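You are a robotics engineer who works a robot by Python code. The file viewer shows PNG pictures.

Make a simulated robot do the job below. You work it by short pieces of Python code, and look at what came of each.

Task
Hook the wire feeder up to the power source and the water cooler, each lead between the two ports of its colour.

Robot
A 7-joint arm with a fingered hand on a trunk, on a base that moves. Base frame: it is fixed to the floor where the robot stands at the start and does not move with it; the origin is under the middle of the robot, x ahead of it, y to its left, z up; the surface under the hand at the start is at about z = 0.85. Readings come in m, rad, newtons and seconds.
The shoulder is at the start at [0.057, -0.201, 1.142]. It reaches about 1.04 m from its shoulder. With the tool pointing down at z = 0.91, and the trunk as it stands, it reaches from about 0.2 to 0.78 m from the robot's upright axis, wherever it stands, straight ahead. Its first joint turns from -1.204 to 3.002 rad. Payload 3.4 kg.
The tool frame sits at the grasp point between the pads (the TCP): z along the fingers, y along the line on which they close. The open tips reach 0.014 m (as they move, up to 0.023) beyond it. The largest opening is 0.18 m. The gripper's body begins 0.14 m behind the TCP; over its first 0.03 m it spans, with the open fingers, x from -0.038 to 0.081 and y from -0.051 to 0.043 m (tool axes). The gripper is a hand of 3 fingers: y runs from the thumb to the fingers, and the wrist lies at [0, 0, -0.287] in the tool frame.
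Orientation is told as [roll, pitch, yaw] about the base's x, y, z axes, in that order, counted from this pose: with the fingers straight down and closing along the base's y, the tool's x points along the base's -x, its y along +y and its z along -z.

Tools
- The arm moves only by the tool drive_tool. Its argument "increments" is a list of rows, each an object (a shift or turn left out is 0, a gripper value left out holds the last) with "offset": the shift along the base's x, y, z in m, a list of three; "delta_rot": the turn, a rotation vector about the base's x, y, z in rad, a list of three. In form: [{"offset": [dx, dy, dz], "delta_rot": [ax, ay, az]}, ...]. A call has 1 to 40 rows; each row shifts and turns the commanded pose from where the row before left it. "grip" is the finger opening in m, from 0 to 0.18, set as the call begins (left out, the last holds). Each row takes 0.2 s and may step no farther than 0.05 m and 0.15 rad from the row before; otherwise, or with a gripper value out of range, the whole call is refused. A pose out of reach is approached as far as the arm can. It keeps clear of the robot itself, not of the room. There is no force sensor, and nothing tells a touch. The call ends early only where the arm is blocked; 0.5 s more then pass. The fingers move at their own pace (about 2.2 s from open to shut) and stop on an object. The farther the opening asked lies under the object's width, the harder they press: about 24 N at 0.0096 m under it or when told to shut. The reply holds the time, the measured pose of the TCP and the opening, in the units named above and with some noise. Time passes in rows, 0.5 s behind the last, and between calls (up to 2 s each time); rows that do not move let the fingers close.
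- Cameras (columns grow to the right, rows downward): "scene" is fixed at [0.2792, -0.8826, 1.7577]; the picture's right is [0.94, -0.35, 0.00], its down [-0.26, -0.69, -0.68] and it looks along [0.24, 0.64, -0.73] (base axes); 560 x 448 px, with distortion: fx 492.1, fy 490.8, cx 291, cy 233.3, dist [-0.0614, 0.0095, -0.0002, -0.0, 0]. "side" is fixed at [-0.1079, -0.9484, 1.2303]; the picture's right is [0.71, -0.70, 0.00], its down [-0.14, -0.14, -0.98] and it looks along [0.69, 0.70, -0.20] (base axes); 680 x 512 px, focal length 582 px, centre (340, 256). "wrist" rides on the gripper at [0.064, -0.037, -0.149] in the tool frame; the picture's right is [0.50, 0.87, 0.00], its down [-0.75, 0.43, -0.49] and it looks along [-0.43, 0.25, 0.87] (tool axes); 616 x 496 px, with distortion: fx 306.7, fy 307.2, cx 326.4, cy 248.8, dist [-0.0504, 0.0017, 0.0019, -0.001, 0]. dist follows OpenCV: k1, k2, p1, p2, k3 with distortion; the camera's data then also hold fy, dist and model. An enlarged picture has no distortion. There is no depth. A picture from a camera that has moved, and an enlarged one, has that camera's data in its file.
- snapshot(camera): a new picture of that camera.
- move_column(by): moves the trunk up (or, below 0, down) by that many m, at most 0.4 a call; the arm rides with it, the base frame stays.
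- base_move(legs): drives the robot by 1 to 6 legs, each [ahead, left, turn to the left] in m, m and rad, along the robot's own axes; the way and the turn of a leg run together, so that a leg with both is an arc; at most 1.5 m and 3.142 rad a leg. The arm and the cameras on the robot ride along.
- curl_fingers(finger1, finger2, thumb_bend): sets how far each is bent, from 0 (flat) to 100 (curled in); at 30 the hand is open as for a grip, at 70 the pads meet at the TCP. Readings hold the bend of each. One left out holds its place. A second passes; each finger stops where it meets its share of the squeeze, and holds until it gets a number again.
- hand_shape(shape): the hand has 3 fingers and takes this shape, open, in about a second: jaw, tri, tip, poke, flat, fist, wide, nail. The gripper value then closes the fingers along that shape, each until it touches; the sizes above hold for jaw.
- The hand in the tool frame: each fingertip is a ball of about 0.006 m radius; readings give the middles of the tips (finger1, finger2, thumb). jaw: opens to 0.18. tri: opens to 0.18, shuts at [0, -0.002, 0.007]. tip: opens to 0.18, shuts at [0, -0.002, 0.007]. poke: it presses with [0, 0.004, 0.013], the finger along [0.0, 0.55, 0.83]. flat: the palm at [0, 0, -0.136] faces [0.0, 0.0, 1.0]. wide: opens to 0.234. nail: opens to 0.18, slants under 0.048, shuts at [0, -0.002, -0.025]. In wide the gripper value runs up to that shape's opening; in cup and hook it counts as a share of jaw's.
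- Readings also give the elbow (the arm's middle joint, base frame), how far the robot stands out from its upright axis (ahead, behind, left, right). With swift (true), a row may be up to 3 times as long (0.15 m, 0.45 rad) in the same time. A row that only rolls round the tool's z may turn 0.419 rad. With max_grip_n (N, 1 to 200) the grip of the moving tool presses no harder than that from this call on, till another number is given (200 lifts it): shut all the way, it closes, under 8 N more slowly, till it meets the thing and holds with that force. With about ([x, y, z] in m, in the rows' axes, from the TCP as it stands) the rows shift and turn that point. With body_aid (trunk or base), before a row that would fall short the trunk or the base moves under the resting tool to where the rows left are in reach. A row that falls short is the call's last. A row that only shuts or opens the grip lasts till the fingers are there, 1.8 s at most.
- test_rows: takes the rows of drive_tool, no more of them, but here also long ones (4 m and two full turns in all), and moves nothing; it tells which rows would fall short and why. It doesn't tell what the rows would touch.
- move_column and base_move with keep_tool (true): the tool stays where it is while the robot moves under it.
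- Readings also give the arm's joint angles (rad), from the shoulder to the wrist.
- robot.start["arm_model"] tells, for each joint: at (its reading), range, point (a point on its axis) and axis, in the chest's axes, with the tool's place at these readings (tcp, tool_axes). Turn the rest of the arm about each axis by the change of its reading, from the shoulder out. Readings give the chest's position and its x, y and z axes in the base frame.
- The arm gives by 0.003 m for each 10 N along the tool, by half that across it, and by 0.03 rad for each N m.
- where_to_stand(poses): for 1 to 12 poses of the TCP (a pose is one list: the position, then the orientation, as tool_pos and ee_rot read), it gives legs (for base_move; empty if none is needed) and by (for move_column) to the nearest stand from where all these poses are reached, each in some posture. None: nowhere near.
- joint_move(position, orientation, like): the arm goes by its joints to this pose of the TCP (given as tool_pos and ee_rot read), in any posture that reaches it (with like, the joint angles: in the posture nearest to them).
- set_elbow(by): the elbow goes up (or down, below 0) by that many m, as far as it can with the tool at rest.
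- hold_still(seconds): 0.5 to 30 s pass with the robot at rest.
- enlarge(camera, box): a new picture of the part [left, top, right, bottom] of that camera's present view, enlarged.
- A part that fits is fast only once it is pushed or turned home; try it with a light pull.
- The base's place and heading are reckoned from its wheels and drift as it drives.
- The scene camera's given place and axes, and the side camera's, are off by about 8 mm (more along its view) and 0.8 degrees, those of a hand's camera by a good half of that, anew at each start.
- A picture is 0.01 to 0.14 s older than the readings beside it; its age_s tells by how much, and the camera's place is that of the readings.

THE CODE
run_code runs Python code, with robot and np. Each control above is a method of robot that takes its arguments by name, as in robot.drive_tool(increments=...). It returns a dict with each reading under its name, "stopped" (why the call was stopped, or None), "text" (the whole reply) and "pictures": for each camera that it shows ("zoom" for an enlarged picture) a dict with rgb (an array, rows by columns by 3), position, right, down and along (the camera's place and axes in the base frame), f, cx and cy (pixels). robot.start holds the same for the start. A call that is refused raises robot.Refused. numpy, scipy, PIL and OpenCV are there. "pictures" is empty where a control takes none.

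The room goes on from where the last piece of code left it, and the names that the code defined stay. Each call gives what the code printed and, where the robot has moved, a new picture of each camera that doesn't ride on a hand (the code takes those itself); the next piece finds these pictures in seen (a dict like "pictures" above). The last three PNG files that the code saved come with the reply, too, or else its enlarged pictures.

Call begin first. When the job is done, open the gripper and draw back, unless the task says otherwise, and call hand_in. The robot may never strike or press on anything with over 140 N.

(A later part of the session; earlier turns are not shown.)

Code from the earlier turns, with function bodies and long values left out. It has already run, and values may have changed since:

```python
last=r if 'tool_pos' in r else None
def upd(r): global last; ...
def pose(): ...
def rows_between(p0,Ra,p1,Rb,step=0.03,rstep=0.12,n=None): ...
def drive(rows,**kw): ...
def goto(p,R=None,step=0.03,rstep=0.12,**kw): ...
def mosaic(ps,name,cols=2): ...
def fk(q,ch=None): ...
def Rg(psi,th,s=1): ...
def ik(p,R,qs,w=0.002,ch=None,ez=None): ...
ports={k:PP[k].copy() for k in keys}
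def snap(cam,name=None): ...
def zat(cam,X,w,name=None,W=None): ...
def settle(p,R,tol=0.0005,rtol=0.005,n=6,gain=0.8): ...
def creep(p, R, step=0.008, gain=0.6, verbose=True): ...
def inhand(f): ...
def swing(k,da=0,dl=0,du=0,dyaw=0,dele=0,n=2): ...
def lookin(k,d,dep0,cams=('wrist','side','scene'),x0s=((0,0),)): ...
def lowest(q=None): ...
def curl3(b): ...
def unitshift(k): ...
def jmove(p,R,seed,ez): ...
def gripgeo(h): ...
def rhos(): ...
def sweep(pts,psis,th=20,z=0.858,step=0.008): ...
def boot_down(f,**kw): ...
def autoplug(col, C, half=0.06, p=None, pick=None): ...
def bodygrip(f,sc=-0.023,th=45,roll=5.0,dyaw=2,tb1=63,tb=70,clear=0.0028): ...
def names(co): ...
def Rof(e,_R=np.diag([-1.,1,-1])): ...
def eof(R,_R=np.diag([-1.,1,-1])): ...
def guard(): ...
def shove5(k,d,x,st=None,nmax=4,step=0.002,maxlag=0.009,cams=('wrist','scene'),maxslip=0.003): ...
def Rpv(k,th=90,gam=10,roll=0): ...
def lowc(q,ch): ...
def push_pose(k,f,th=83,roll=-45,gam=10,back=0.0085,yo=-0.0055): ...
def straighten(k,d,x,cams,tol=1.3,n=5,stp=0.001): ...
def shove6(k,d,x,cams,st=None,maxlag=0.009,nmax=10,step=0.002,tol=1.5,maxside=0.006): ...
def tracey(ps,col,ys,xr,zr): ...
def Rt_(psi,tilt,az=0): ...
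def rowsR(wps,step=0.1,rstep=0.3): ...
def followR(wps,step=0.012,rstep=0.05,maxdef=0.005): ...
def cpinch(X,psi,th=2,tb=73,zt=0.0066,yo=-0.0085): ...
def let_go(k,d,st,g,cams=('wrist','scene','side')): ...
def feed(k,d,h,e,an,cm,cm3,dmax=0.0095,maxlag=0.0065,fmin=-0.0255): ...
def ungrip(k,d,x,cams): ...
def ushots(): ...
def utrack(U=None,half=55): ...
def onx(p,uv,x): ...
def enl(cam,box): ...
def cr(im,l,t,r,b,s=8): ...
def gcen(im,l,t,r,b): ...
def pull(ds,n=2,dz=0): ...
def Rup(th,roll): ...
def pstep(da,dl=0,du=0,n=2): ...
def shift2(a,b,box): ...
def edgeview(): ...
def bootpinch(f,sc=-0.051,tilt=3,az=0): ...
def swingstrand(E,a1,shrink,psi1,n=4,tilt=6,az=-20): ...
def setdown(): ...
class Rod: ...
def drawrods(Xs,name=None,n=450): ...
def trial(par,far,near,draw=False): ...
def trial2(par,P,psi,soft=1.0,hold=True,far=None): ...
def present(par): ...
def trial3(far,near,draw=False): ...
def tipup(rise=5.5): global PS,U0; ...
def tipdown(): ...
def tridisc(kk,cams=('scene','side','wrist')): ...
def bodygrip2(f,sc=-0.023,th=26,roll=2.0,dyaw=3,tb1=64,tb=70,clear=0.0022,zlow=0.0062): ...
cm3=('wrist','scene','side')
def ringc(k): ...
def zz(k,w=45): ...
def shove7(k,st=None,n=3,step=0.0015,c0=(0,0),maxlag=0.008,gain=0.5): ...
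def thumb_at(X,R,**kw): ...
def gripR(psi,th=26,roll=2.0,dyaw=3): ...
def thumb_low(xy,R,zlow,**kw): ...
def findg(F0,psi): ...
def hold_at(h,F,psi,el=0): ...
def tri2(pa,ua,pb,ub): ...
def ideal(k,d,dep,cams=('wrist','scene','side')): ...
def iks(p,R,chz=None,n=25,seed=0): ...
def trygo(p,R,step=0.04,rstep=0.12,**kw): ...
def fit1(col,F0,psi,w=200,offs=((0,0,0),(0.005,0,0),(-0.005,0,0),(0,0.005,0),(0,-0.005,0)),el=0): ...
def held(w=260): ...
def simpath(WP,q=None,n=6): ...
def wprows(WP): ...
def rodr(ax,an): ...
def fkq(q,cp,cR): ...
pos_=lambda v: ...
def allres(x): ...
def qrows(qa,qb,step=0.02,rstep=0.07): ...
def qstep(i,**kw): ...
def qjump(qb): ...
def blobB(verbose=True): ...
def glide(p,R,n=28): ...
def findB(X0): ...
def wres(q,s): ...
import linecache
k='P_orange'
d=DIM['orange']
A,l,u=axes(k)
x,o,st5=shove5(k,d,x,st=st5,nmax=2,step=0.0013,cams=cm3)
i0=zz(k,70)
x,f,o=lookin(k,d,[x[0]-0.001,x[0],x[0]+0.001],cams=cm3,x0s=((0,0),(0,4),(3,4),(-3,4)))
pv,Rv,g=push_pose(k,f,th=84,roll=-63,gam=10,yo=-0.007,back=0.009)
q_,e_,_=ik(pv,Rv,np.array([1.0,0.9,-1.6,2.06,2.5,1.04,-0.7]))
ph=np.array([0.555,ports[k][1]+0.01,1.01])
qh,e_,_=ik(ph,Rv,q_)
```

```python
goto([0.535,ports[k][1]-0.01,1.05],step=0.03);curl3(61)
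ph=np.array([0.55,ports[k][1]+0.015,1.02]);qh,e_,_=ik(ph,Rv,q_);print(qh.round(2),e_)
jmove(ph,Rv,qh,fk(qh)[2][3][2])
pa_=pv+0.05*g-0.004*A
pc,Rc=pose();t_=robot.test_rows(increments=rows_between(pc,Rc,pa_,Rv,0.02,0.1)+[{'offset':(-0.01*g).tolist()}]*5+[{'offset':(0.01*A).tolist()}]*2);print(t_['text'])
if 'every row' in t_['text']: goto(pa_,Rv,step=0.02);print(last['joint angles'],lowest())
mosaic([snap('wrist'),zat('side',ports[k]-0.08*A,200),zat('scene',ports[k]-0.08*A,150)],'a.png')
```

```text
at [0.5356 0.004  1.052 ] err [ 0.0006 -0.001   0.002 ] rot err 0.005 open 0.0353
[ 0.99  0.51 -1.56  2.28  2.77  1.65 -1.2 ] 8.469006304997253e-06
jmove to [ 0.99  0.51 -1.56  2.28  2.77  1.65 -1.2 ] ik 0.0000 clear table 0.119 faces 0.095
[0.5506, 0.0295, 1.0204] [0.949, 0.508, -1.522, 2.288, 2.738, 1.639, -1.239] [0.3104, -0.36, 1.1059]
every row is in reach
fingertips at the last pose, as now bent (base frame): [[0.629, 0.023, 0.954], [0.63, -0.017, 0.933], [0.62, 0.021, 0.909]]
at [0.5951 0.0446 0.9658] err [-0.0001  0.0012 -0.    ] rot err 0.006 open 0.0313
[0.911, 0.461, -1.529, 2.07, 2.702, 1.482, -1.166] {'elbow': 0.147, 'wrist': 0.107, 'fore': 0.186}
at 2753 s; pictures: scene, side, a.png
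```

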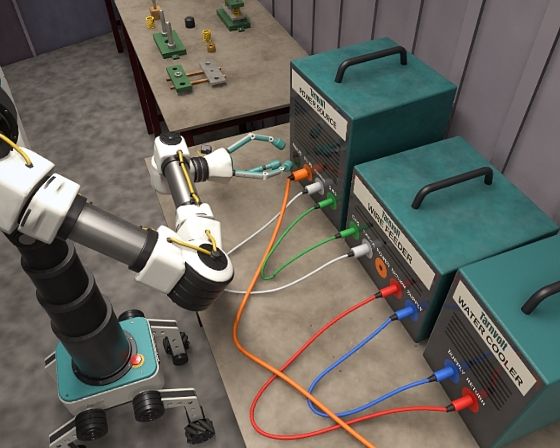

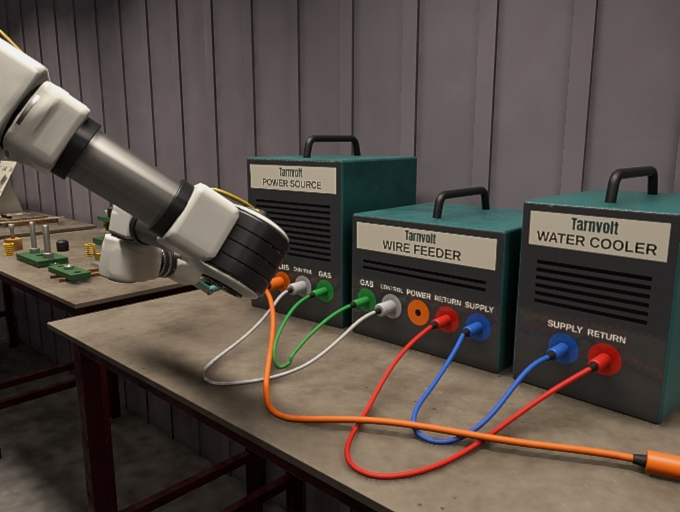

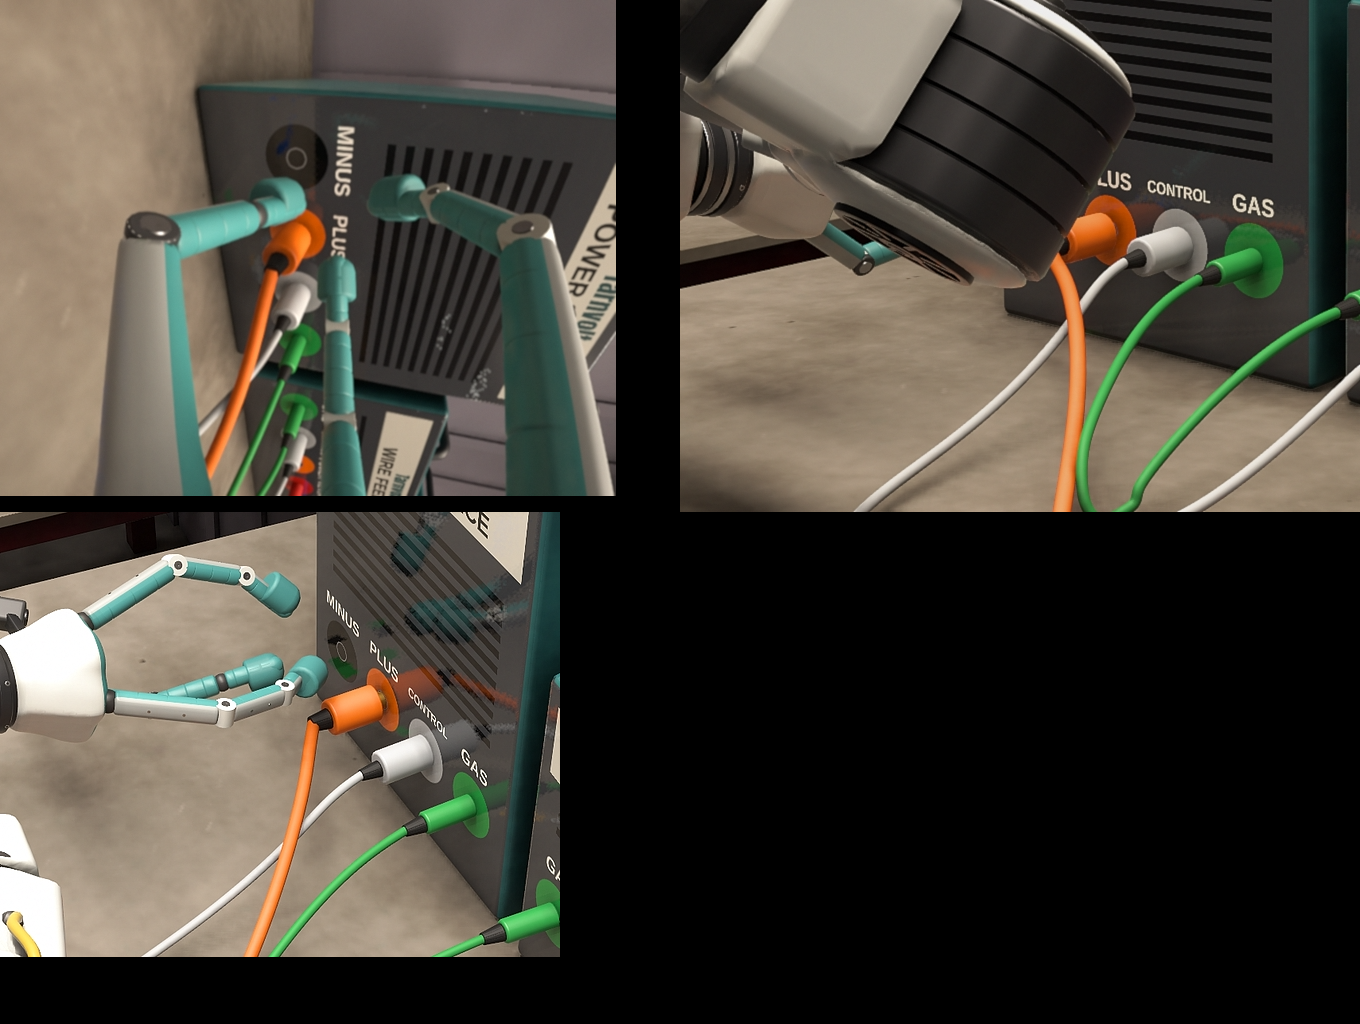

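```python
ok=creep(pv-0.002*A+0.012*g,Rv,step=0.01,verbose=False)
i0=zat('scene',ports[k]-0.06*A,110)
ok=creep(pv-0.001*A,Rv,step=0.005,verbose=False)
settle(pv,Rv,tol=0.0008,n=2,gain=0.6)
x,f,o0=lookin(k,d,[0.0127],cams=('wrist','scene'),x0s=((-1,2),(0,0)));gripgeo(inhand(f));print(last['joint angles'],lowest(),ringc(k))
mosaic([i0]+o0+[zat('scene',ports[k]-0.06*A,110)],'a.png')
```

```text
settled 1 err mm [ 0.5 -0.6 -1.1] rot [-0.001 -0.001 -0.002]
depth 11.8 of 19.7 yaw -0.6 el 1.8 off 0.3 1.7 score 142 tips [[-46.7, 12.1, 28.9], [-50.9, -27.6, 8.2], [-56.2, 9.2, -15.8]]
  tips in plug frame [[-38.1, 11.3, 28.6], [-42.5, -28.4, 8.1], [-48.9, 8.3, -15.7]] angles [ 69.  16. -62.] dist [30.8 29.6 17.7]
[0.887, 0.546, -1.56, 2.047, 2.653, 1.396, -1.089] {'elbow': 0.147, 'wrist': 0.074, 'fore': 0.154} (array([-0.0019,  0.0074]), np.float64(0.025665245359787706), array([-0.0467, -0.0509, -0.0562]))
at 2760 s; pictures: scene, side, a.png
```

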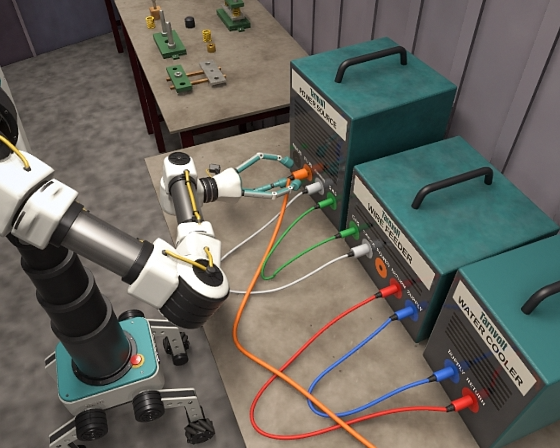

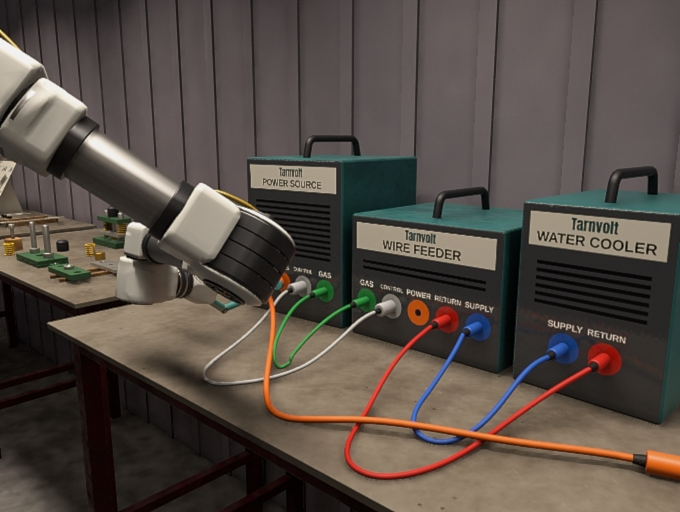

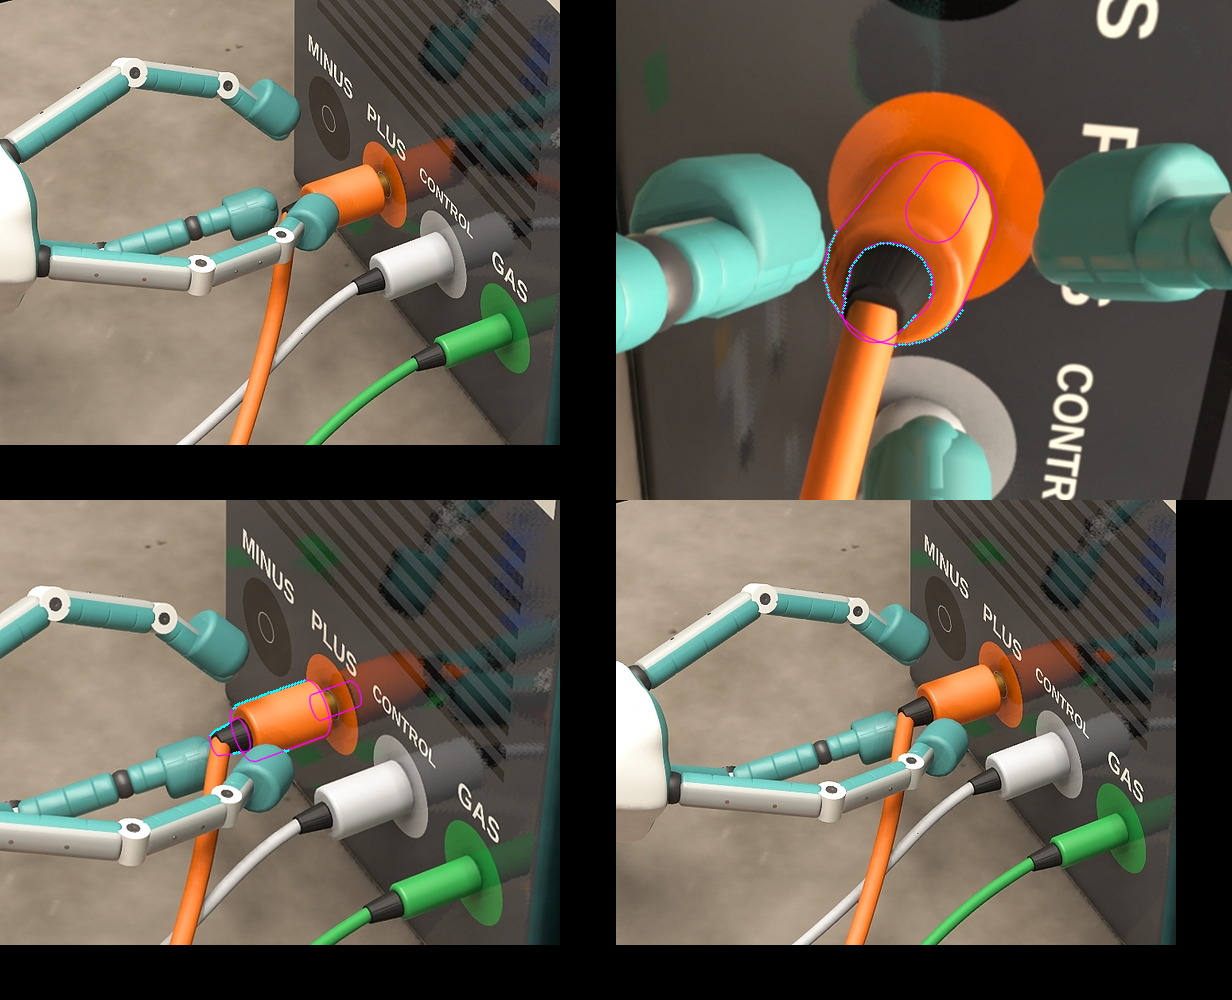

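```python
swing(k,da=-0.002,du=0.0005,n=1)
upd(robot.curl_fingers(finger1=66,finger2=66))
x,f,o0=lookin(k,d,[0.012],cams=('wrist','scene'),x0s=((-1,2),(0,0)));gripgeo(inhand(f))
upd(robot.curl_fingers(finger1=69,finger2=69))
upd(robot.curl_fingers(thumb_bend=64))
x,f,o1=lookin(k,d,[0.012],cams=('wrist','scene'),x0s=((-1,2),(0,0)));gripgeo(inhand(f));print(last['fingertips'],last['bend'],ringc(k))
mosaic(o0+o1,'a.png')
```

```text
depth 12.5 of 19.7 yaw -0.5 el 0.4 off 0.0 0.5 score 139 tips [[-50.7, 5.4, 20.2], [-52.2, -18.1, 7.6], [-57.7, 9.0, -16.1]]
  tips in plug frame [[-43.3, 4.9, 20.1], [-44.8, -18.6, 7.5], [-50.7, 8.5, -16.2]] angles [ 76.  22. -62.] dist [20.7 20.1 18.3]
depth 11.5 of 19.7 yaw 1.9 el -0.1 off 2.0 0.0 score 103 tips [[-51.6, 2.1, 14.8], [-52.2, -11.8, 7.8], [-56.3, 6.9, -11.2]]
  tips in plug frame [[-43.4, 1.8, 14.7], [-44.5, -12.1, 7.7], [-47.9, 6.8, -11.3]] angles [ 83.  32. -59.] dist [14.8 14.3 13.2]
[[0.0074, 0.0051, 0.0068], [-0.0082, 0.0054, 0.0078], [-0.0006, -0.0205, 0.0074]] [69.0, 69.0, 64.0] (array([0.0003, 0.001 ]), np.float64(0.013892534527411538), array([-0.0516, -0.0522, -0.0563]))
at 2764 s; pictures: scene, side, a.png
```

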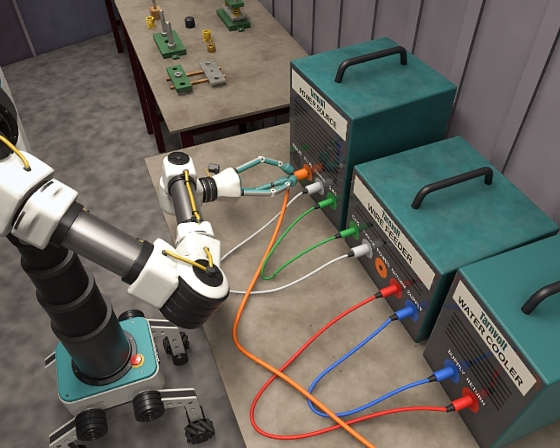

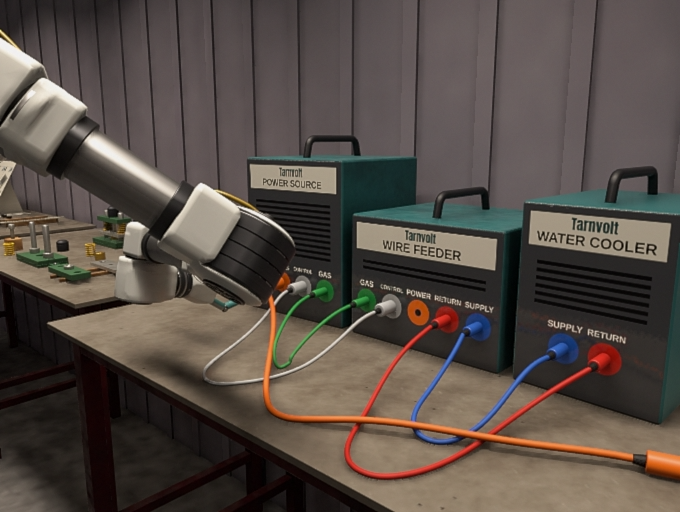

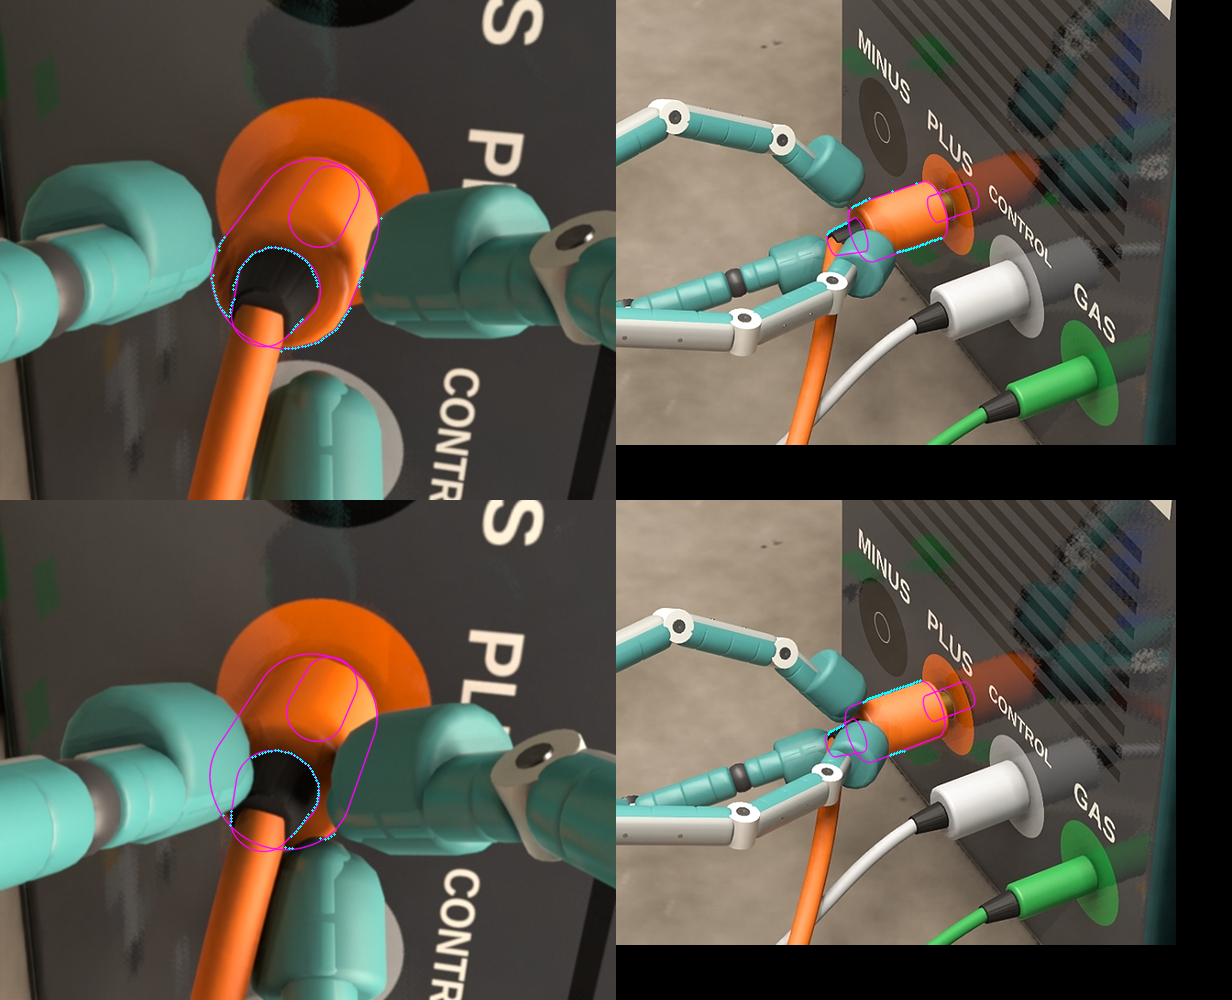

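```python
upd(robot.curl_fingers(finger1=70,finger2=70))
upd(robot.curl_fingers(thumb_bend=66));upd(robot.curl_fingers(thumb_bend=70))
print(ringc(k),last['fingertips'],last['bend']);i0=zz(k,60)
st,ims=shove7(k,n=5,step=0.0016,c0=(0.0003,0.0018),maxlag=0.006)
mosaic([i0,zz(k,60)]+ideal(k,d,0.016,cams=('wrist','scene')),'a.png')
```

```text
(array([0.0001, 0.002 ]), np.float64(0.010568636073466505), array([-0.0525, -0.0523, -0.0539])) [[0.0062, 0.0041, 0.0071], [-0.0061, 0.0041, 0.0086], [-0.0001, -0.015, 0.0097]] [70.0, 69.0, 69.0]
cmd 1.6 armlag 1.4 side [0. 0.] ring c [0.1 1.7] r 10.9 a [-52.3 -52.1 -53.5] [70.0, 69.0, 69.0]
cmd 3.2 armlag 2.1 side [0. 0.] ring c [1.8 1.8] r 11.0 a [-51.4 -53.3 -52.2] [70.0, 70.0, 69.0]
cmd 4.8 armlag 2.3 side [-0.8 -0. ] ring c [-1.3  2.5] r 10.5 a [-50.  -49.1 -51.1] [70.0, 69.0, 69.0]
cmd 6.4 armlag 3.5 side [ 0.1 -0.4] ring c [-0.7  1.9] r 11.0 a [-49.9 -49.1 -50.2] [70.0, 69.0, 69.0]
cmd 8.0 armlag 2.5 side [ 0.5 -0.4] ring c [-2.6 -1.5] r 11.3 a [-48.5 -49.7 -47.7] [71.0, 69.0, 69.0]
at 2771 s; pictures: scene, side, a.png
```

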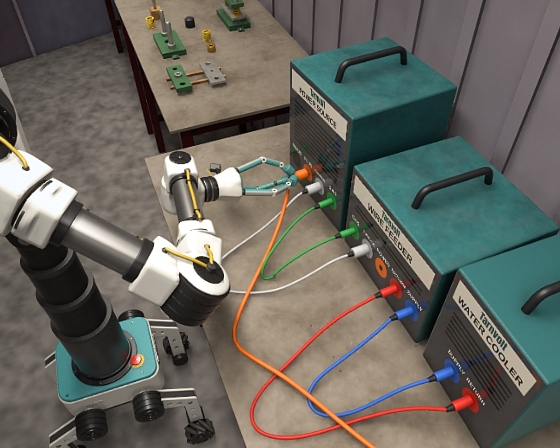

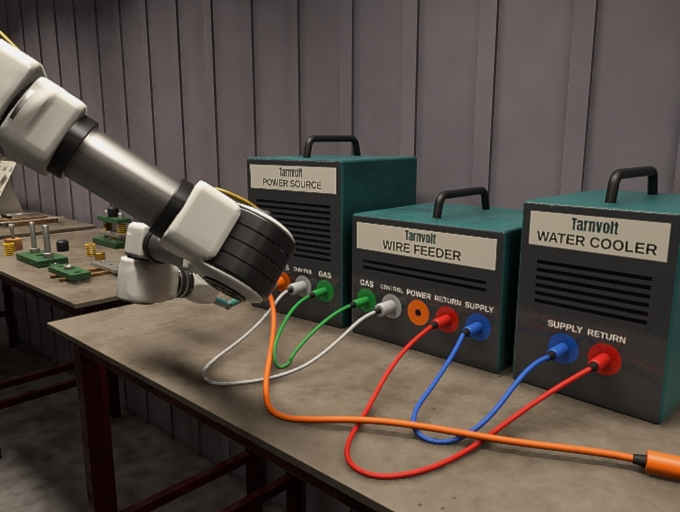

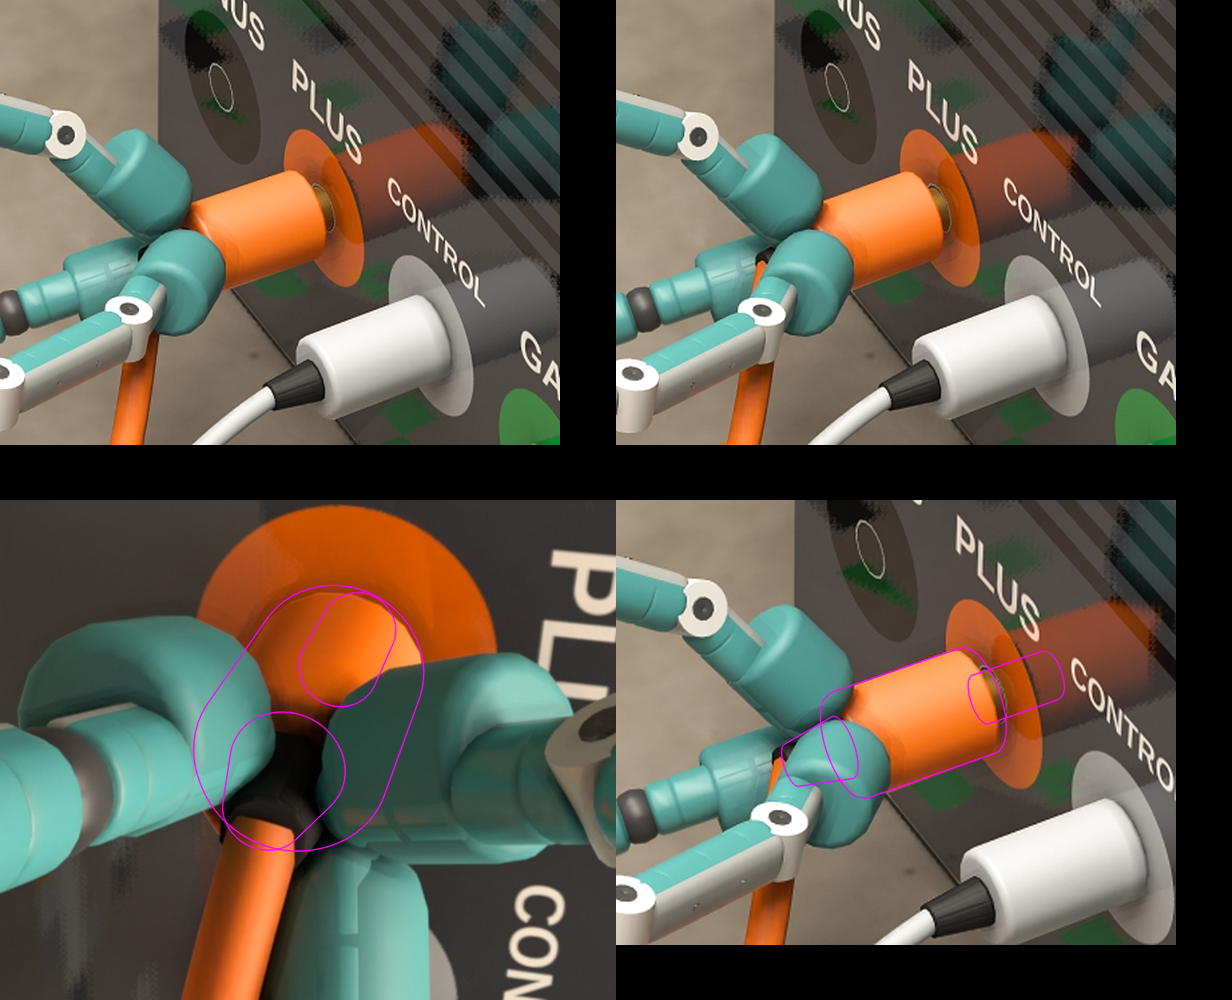

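```python
st,ims=shove7(k,st=st,n=3,step=0.0,c0=(0.0003,0.0015),maxlag=0.008)
st,ims=shove7(k,st=st,n=3,step=0.0015,c0=(0.0003,0.0015),maxlag=0.007)
mosaic([ims[0],zz(k,60)]+ideal(k,d,0.016,cams=('wrist','scene')),'a.png');print(last['fingertips'])
```

```text
cmd 8.0 armlag 4.8 side [1.4 0.5] ring c [1.4 2.5] r 11.4 a [-48.1 -49.5 -49.9] [69.0, 69.0, 69.0]
cmd 8.0 armlag 4.7 side [ 0.8 -0. ] ring c [1.1 1.7] r 11.1 a [-48.5 -49.5 -49.8] [69.0, 70.0, 69.0]
cmd 8.0 armlag 4.8 side [ 0.4 -0.2] ring c [1.  1.7] r 11.1 a [-48.5 -49.5 -49.8] [69.0, 70.0, 69.0]
cmd 9.5 armlag 2.9 side [ 0.1 -0.3] ring c [-0.2 -0.6] r 12.0 a [-46.4 -47.1 -46.5] [70.0, 69.0, 69.0]
cmd 11.0 armlag 5.2 side [0.3 0.8] ring c [1. 1.] r 11.1 a [-46.7 -47.9 -47.2] [70.0, 69.0, 69.0]
cmd 12.5 armlag 5.1 side [-0.1  1. ] ring c [0.8 0.1] r 11.1 a [-45.1 -46.3 -45.7] [70.0, 69.0, 69.0]
[[0.0058, 0.0031, 0.0073], [-0.0069, 0.0038, 0.0073], [0.0, -0.0164, 0.0108]]
at 2777 s; pictures: scene, side, a.png
```

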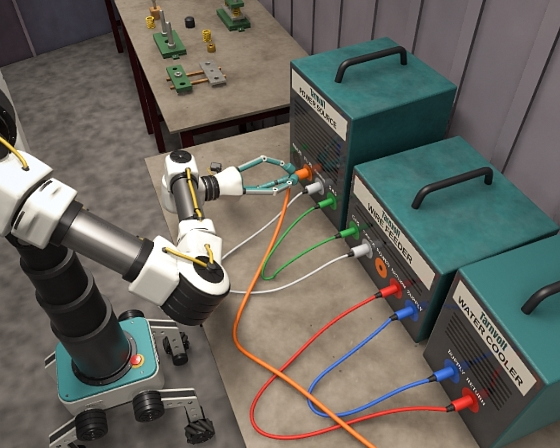

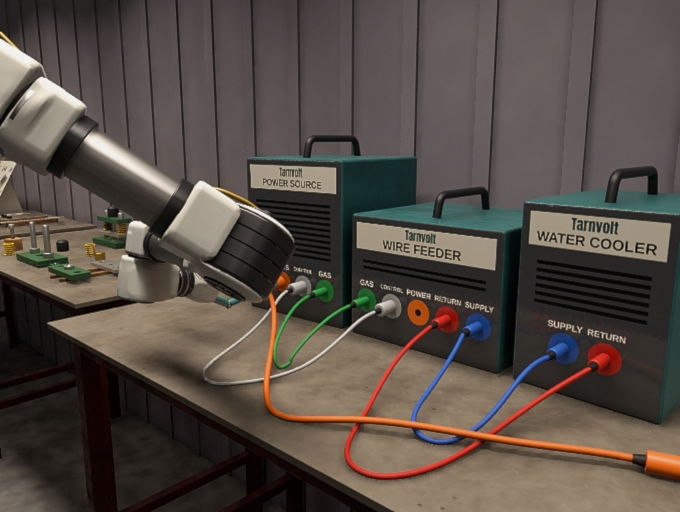

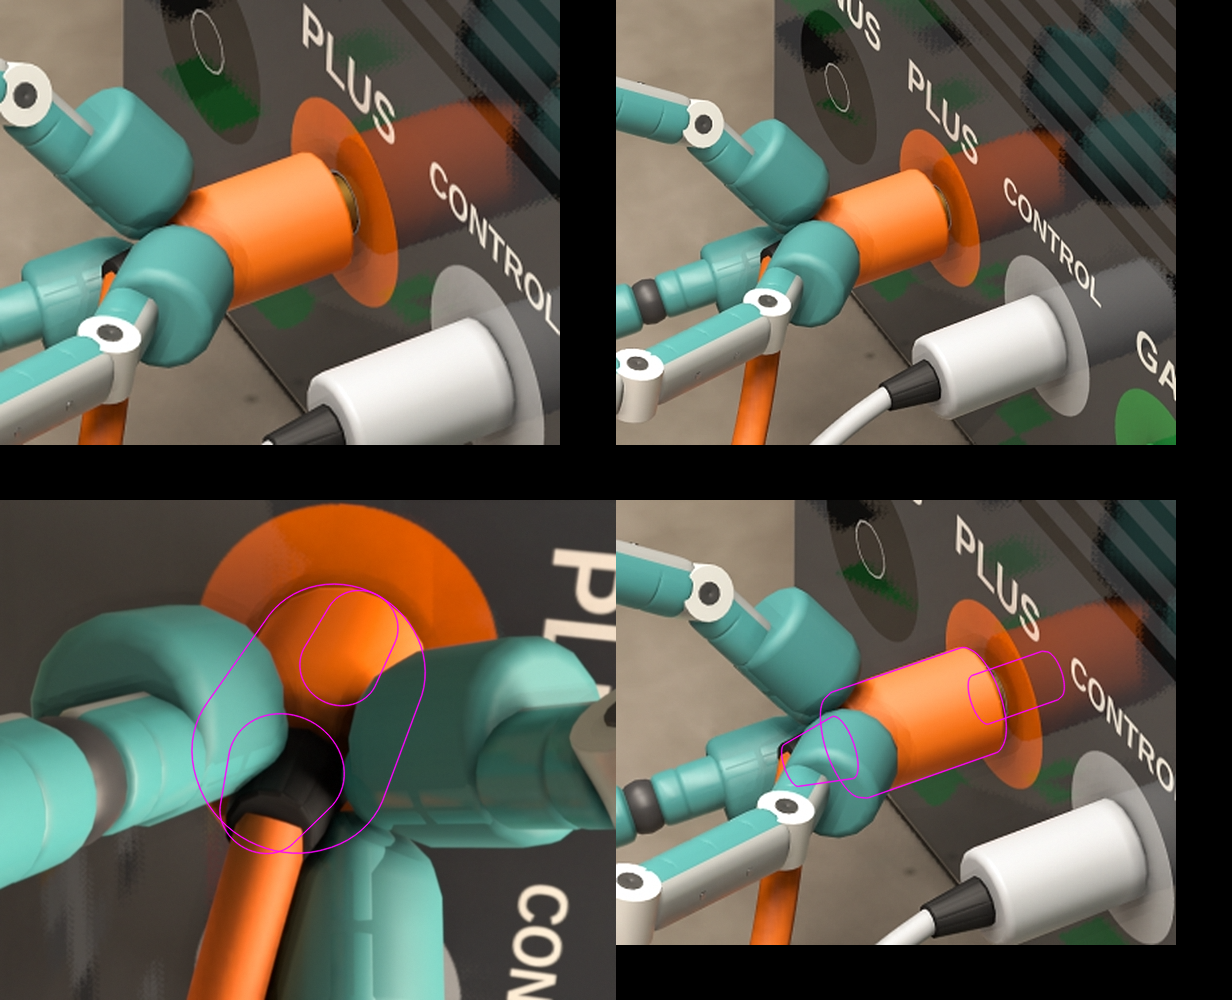

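```python
st,ims=shove7(k,st=st,n=4,step=0.0015,c0=(0.0006,0.0012),maxlag=0.008)
mosaic([ims[-2],ims[-1]]+ideal(k,d,0.0197,cams=('wrist','scene')),'a.png');print(last['fingertips'],unitshift(k))
```

```text
cmd 14.0 armlag 8.8 side [-0.2  1.6] ring c [-0.2  3.2] r 11.2 a [-46.8 -47.2 -47.1] [69.0, 70.0, 69.0]
Traceback (most recent call last):
  File "code470", line 2, in <module>
    mosaic([ims[-2],ims[-1]]+ideal(k,d,0.0197,cams=('wrist','scene')),'a.png');print(last['fingertips'],unitshift(k))
            ~~~^^^^
IndexError: list index out of range
at 2778 s; pictures: scene, side, 6999_zoom.png
```

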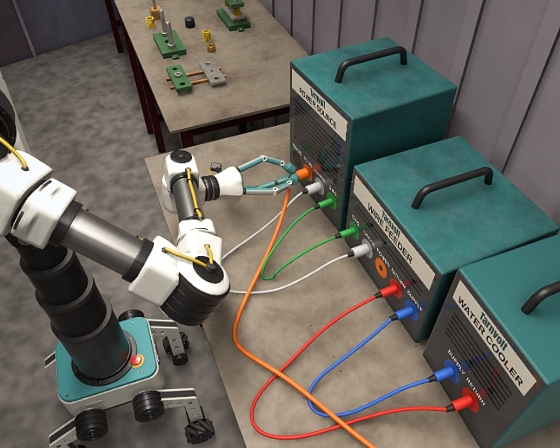

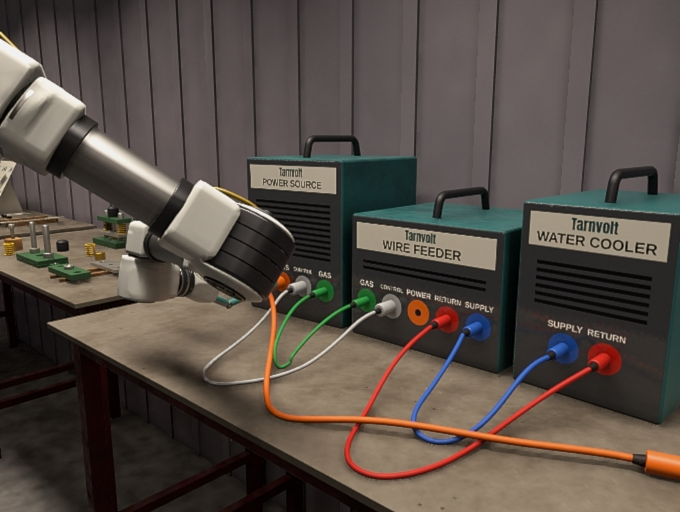

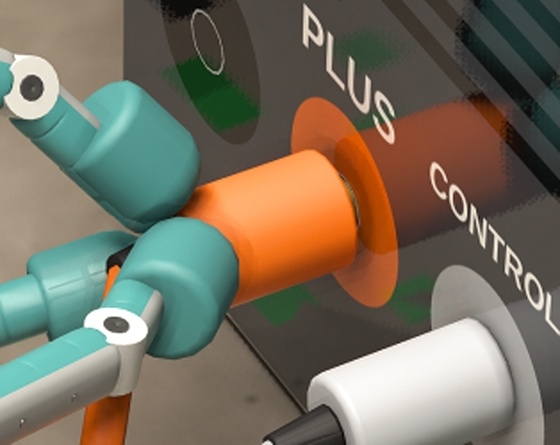

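```python
st,ims=shove7(k,st=st,n=4,step=0.0014,c0=(0.0004,0.0015),maxlag=0.0108,gain=0.3)
mosaic([ims[0],ims[-1]]+ideal(k,d,0.0197,cams=('wrist','scene')),'a.png');print(last['fingertips'],unitshift(k))
```

```text
cmd 15.4 armlag 7.0 side [-0.   1.1] ring c [-0.6  1.7] r 11.6 a [-44.7 -45.6 -44.9] [70.0, 69.0, 69.0]
cmd 16.8 armlag 6.0 side [0.3 1. ] ring c [0.3 1.3] r 11.4 a [-40.8 -44.2 -42.5] [69.0, 70.0, 69.0]
cmd 18.2 armlag 7.4 side [0.3 1. ] ring c [4.5 4.9] r 13.6 a [-39.8 -43.4 -42.5] [69.0, 70.0, 69.0]
cmd 19.6 armlag 8.7 side [-0.6  0.3] ring c [0.8 1.3] r 11.5 a [-41.  -43.3 -42.4] [69.0, 70.0, 69.0]
[[0.0067, 0.0041, 0.0077], [-0.0062, 0.0035, 0.0068], [-0.0006, -0.0168, 0.0108]] [ 0.  -0.3  0.3]
at 2782 s; pictures: scene, side, a.png
```

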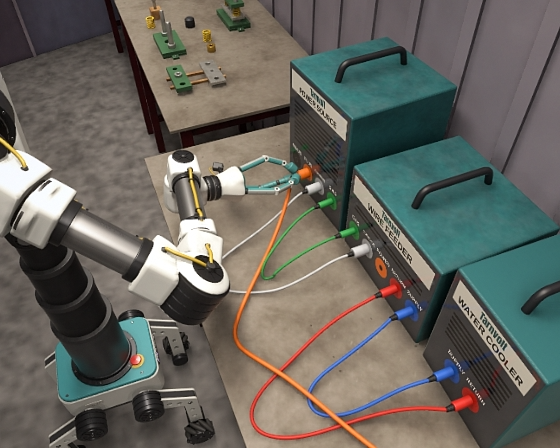

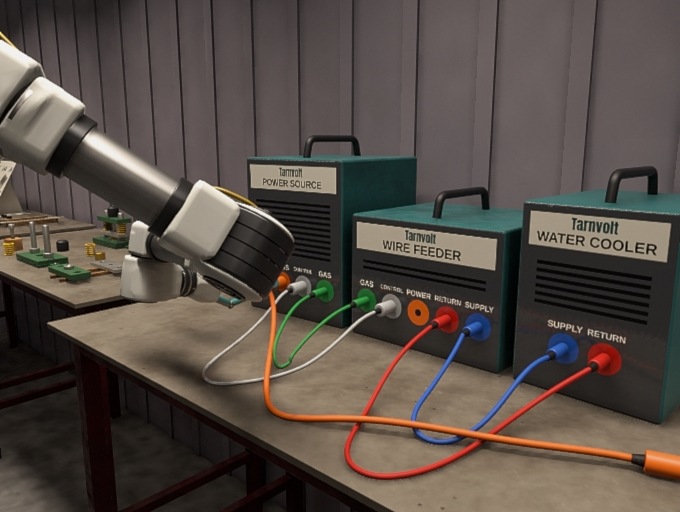

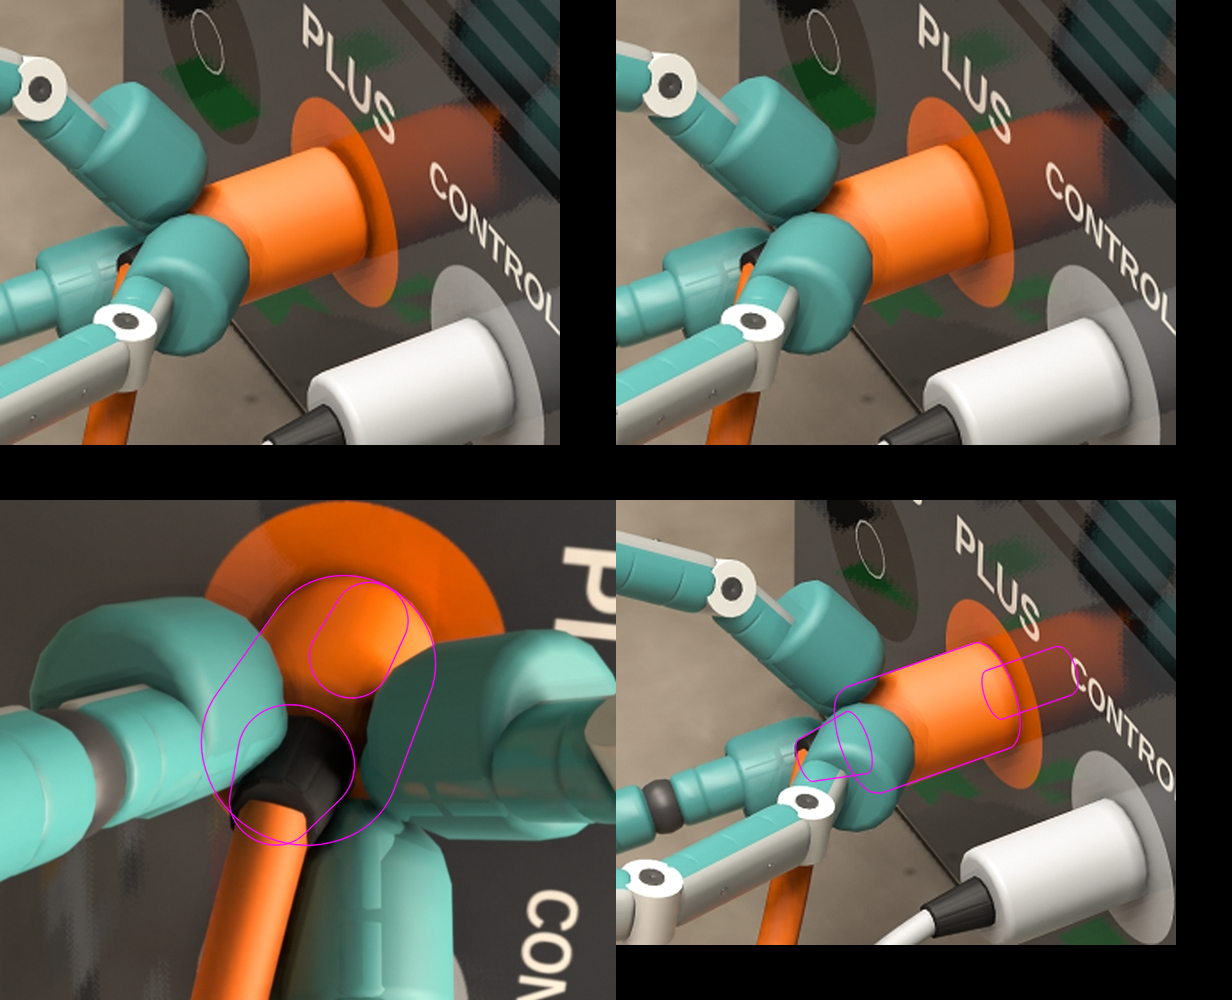

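```python
st,ims=shove7(k,st=st,n=1,step=0.001,c0=(0.0006,0.0014),maxlag=0.012,gain=0.0)
st['lag']=min(st['lag'],0.009)
swing(k,da=-(st['lag']-0.003),n=3)
upd(robot.curl_fingers(thumb_bend=61));upd(robot.curl_fingers(finger1=61,finger2=61))
swing(k,da=-0.008,n=2)
drive([{'offset':(-0.002*A+0.011*g).tolist()}]*5+[{'offset':(-0.004*A+0.012*u).tolist()}]*3)
x,f,o=lookin(k,d,[d['Lp']-0.002,d['Lp']-0.0005],cams=('wrist','scene'));print('unit shift',unitshift(k))
mosaic(o+[ims[0],zz(k,60)],'a.png')
```

```text
cmd 20.6 armlag 8.2 side [-0.6  0.3] ring c [ 2.2 -0.2] r 11.8 a [-41.5 -43.2 -40.8] [70.0, 69.0, 69.0]
no disc
depth 18.2 of 19.7 yaw -0.8 el 2.7 off 0.1 1.8 score 111 tips [[-61.4, 55.6, 97.6], [-66.8, 13.4, 77.5], [-70.5, 54.1, 52.5]]
unit shift [ 0.  -0.3  0.3]
at 2790 s; pictures: scene, side, a.png
```

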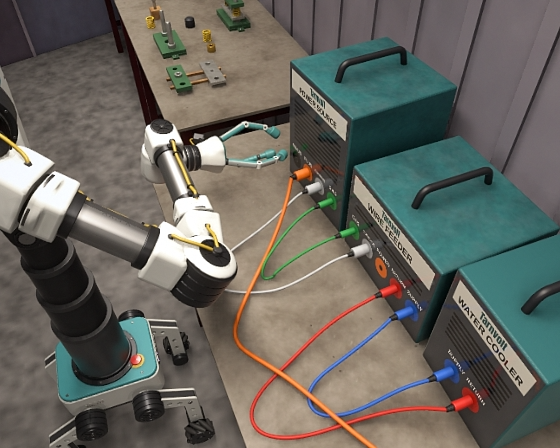

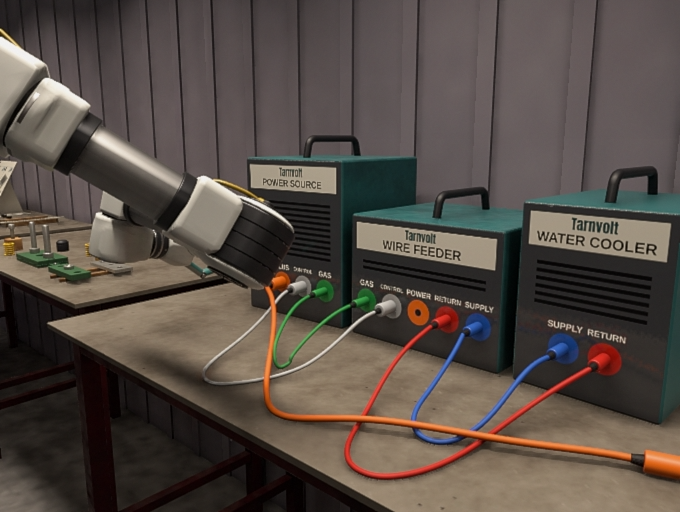

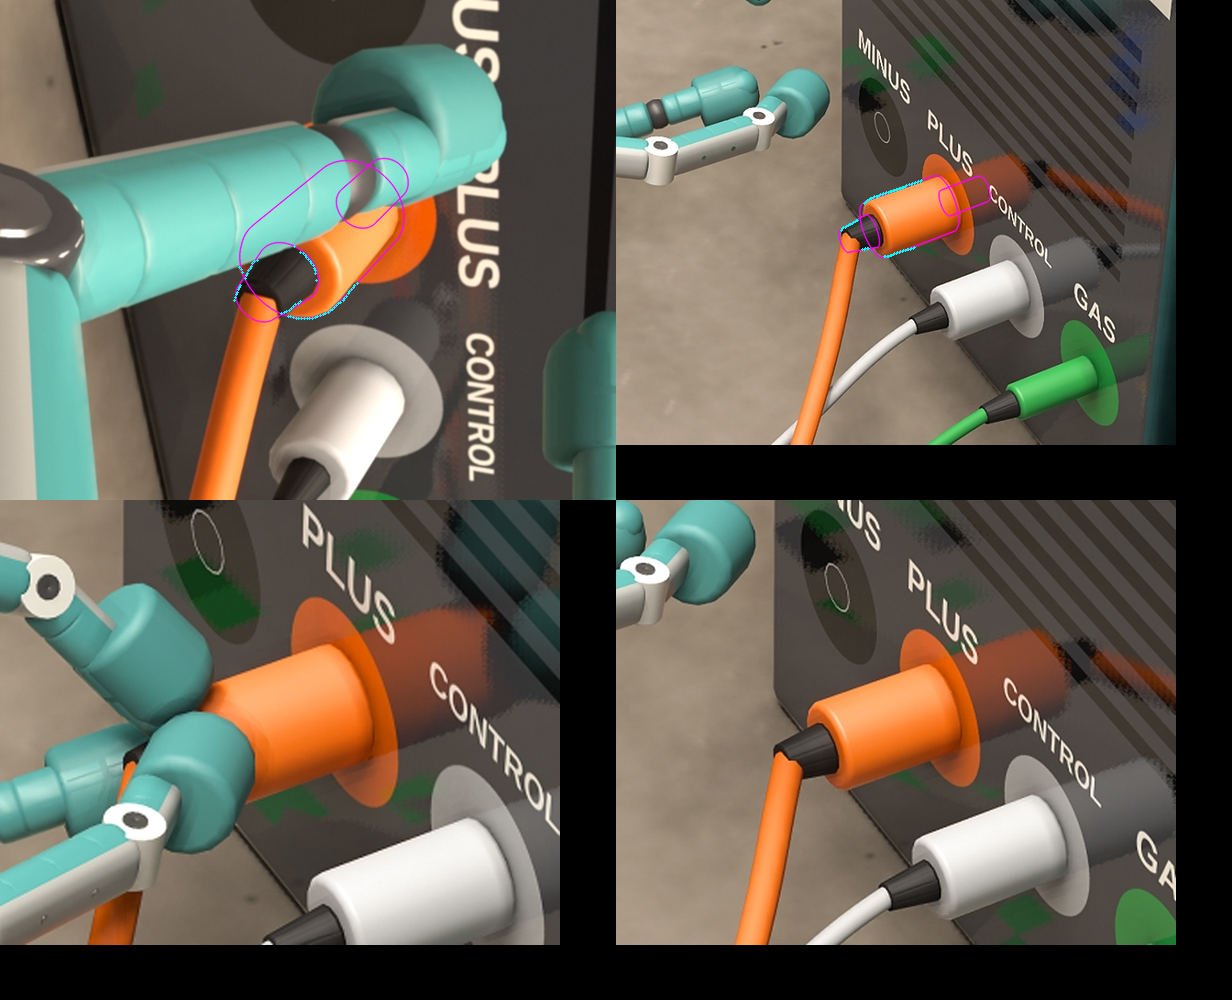

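```python
goto([0.535,0.0,1.06],step=0.03)
jmove([0.50,-0.22,1.10],Rg(10,20),[0.9,1.1,-0.9,2.3,1.0,-1.5,2.3],1.22)
upd(robot.curl_fingers(finger1=70,finger2=70,thumb_bend=57.5))
trygo([0.50,-0.50,1.08],Rg(-25,15))
x,f,o=lookin(k,d,[d['Lp']-0.002,d['Lp']-0.0005],cams=('scene','side'))
mosaic(o+[zz(k,45),zat('side',ports[k]-0.02*A,55)],'a.png')
```

```text
at [ 0.5343 -0.0017  1.0618] err [-0.0007 -0.0017  0.0018] rot err 0.000 open 0.0316
jmove to [ 1.04  1.03 -0.84  2.41  1.27 -1.78  2.59] ik 0.0000 clear table 0.165 faces 0.107
[0.4996, -0.2194, 1.0997] [1.1, 1.044, -0.881, 2.423, 1.292, -1.758, 2.616] [0.2228, -0.5194, 1.234]
at [ 0.4983 -0.5044  1.0794] err [-0.0017 -0.0044 -0.0006] rot err 0.006 open 0.0248
   q [0.92, 1.464, -0.775, 2.094, 1.347, -1.593, 2.594] elbow [0.0868, -0.5781, 1.289]
depth 18.1 of 19.7 yaw 0.8 el -0.7 off -0.0 -0.1 score 87 tips [[-220.7, -502.3, 147.2], [-230.8, -495.2, 144.7], [-205.0, -465.7, 144.6]]
at 2800 s; pictures: scene, side, a.png
```

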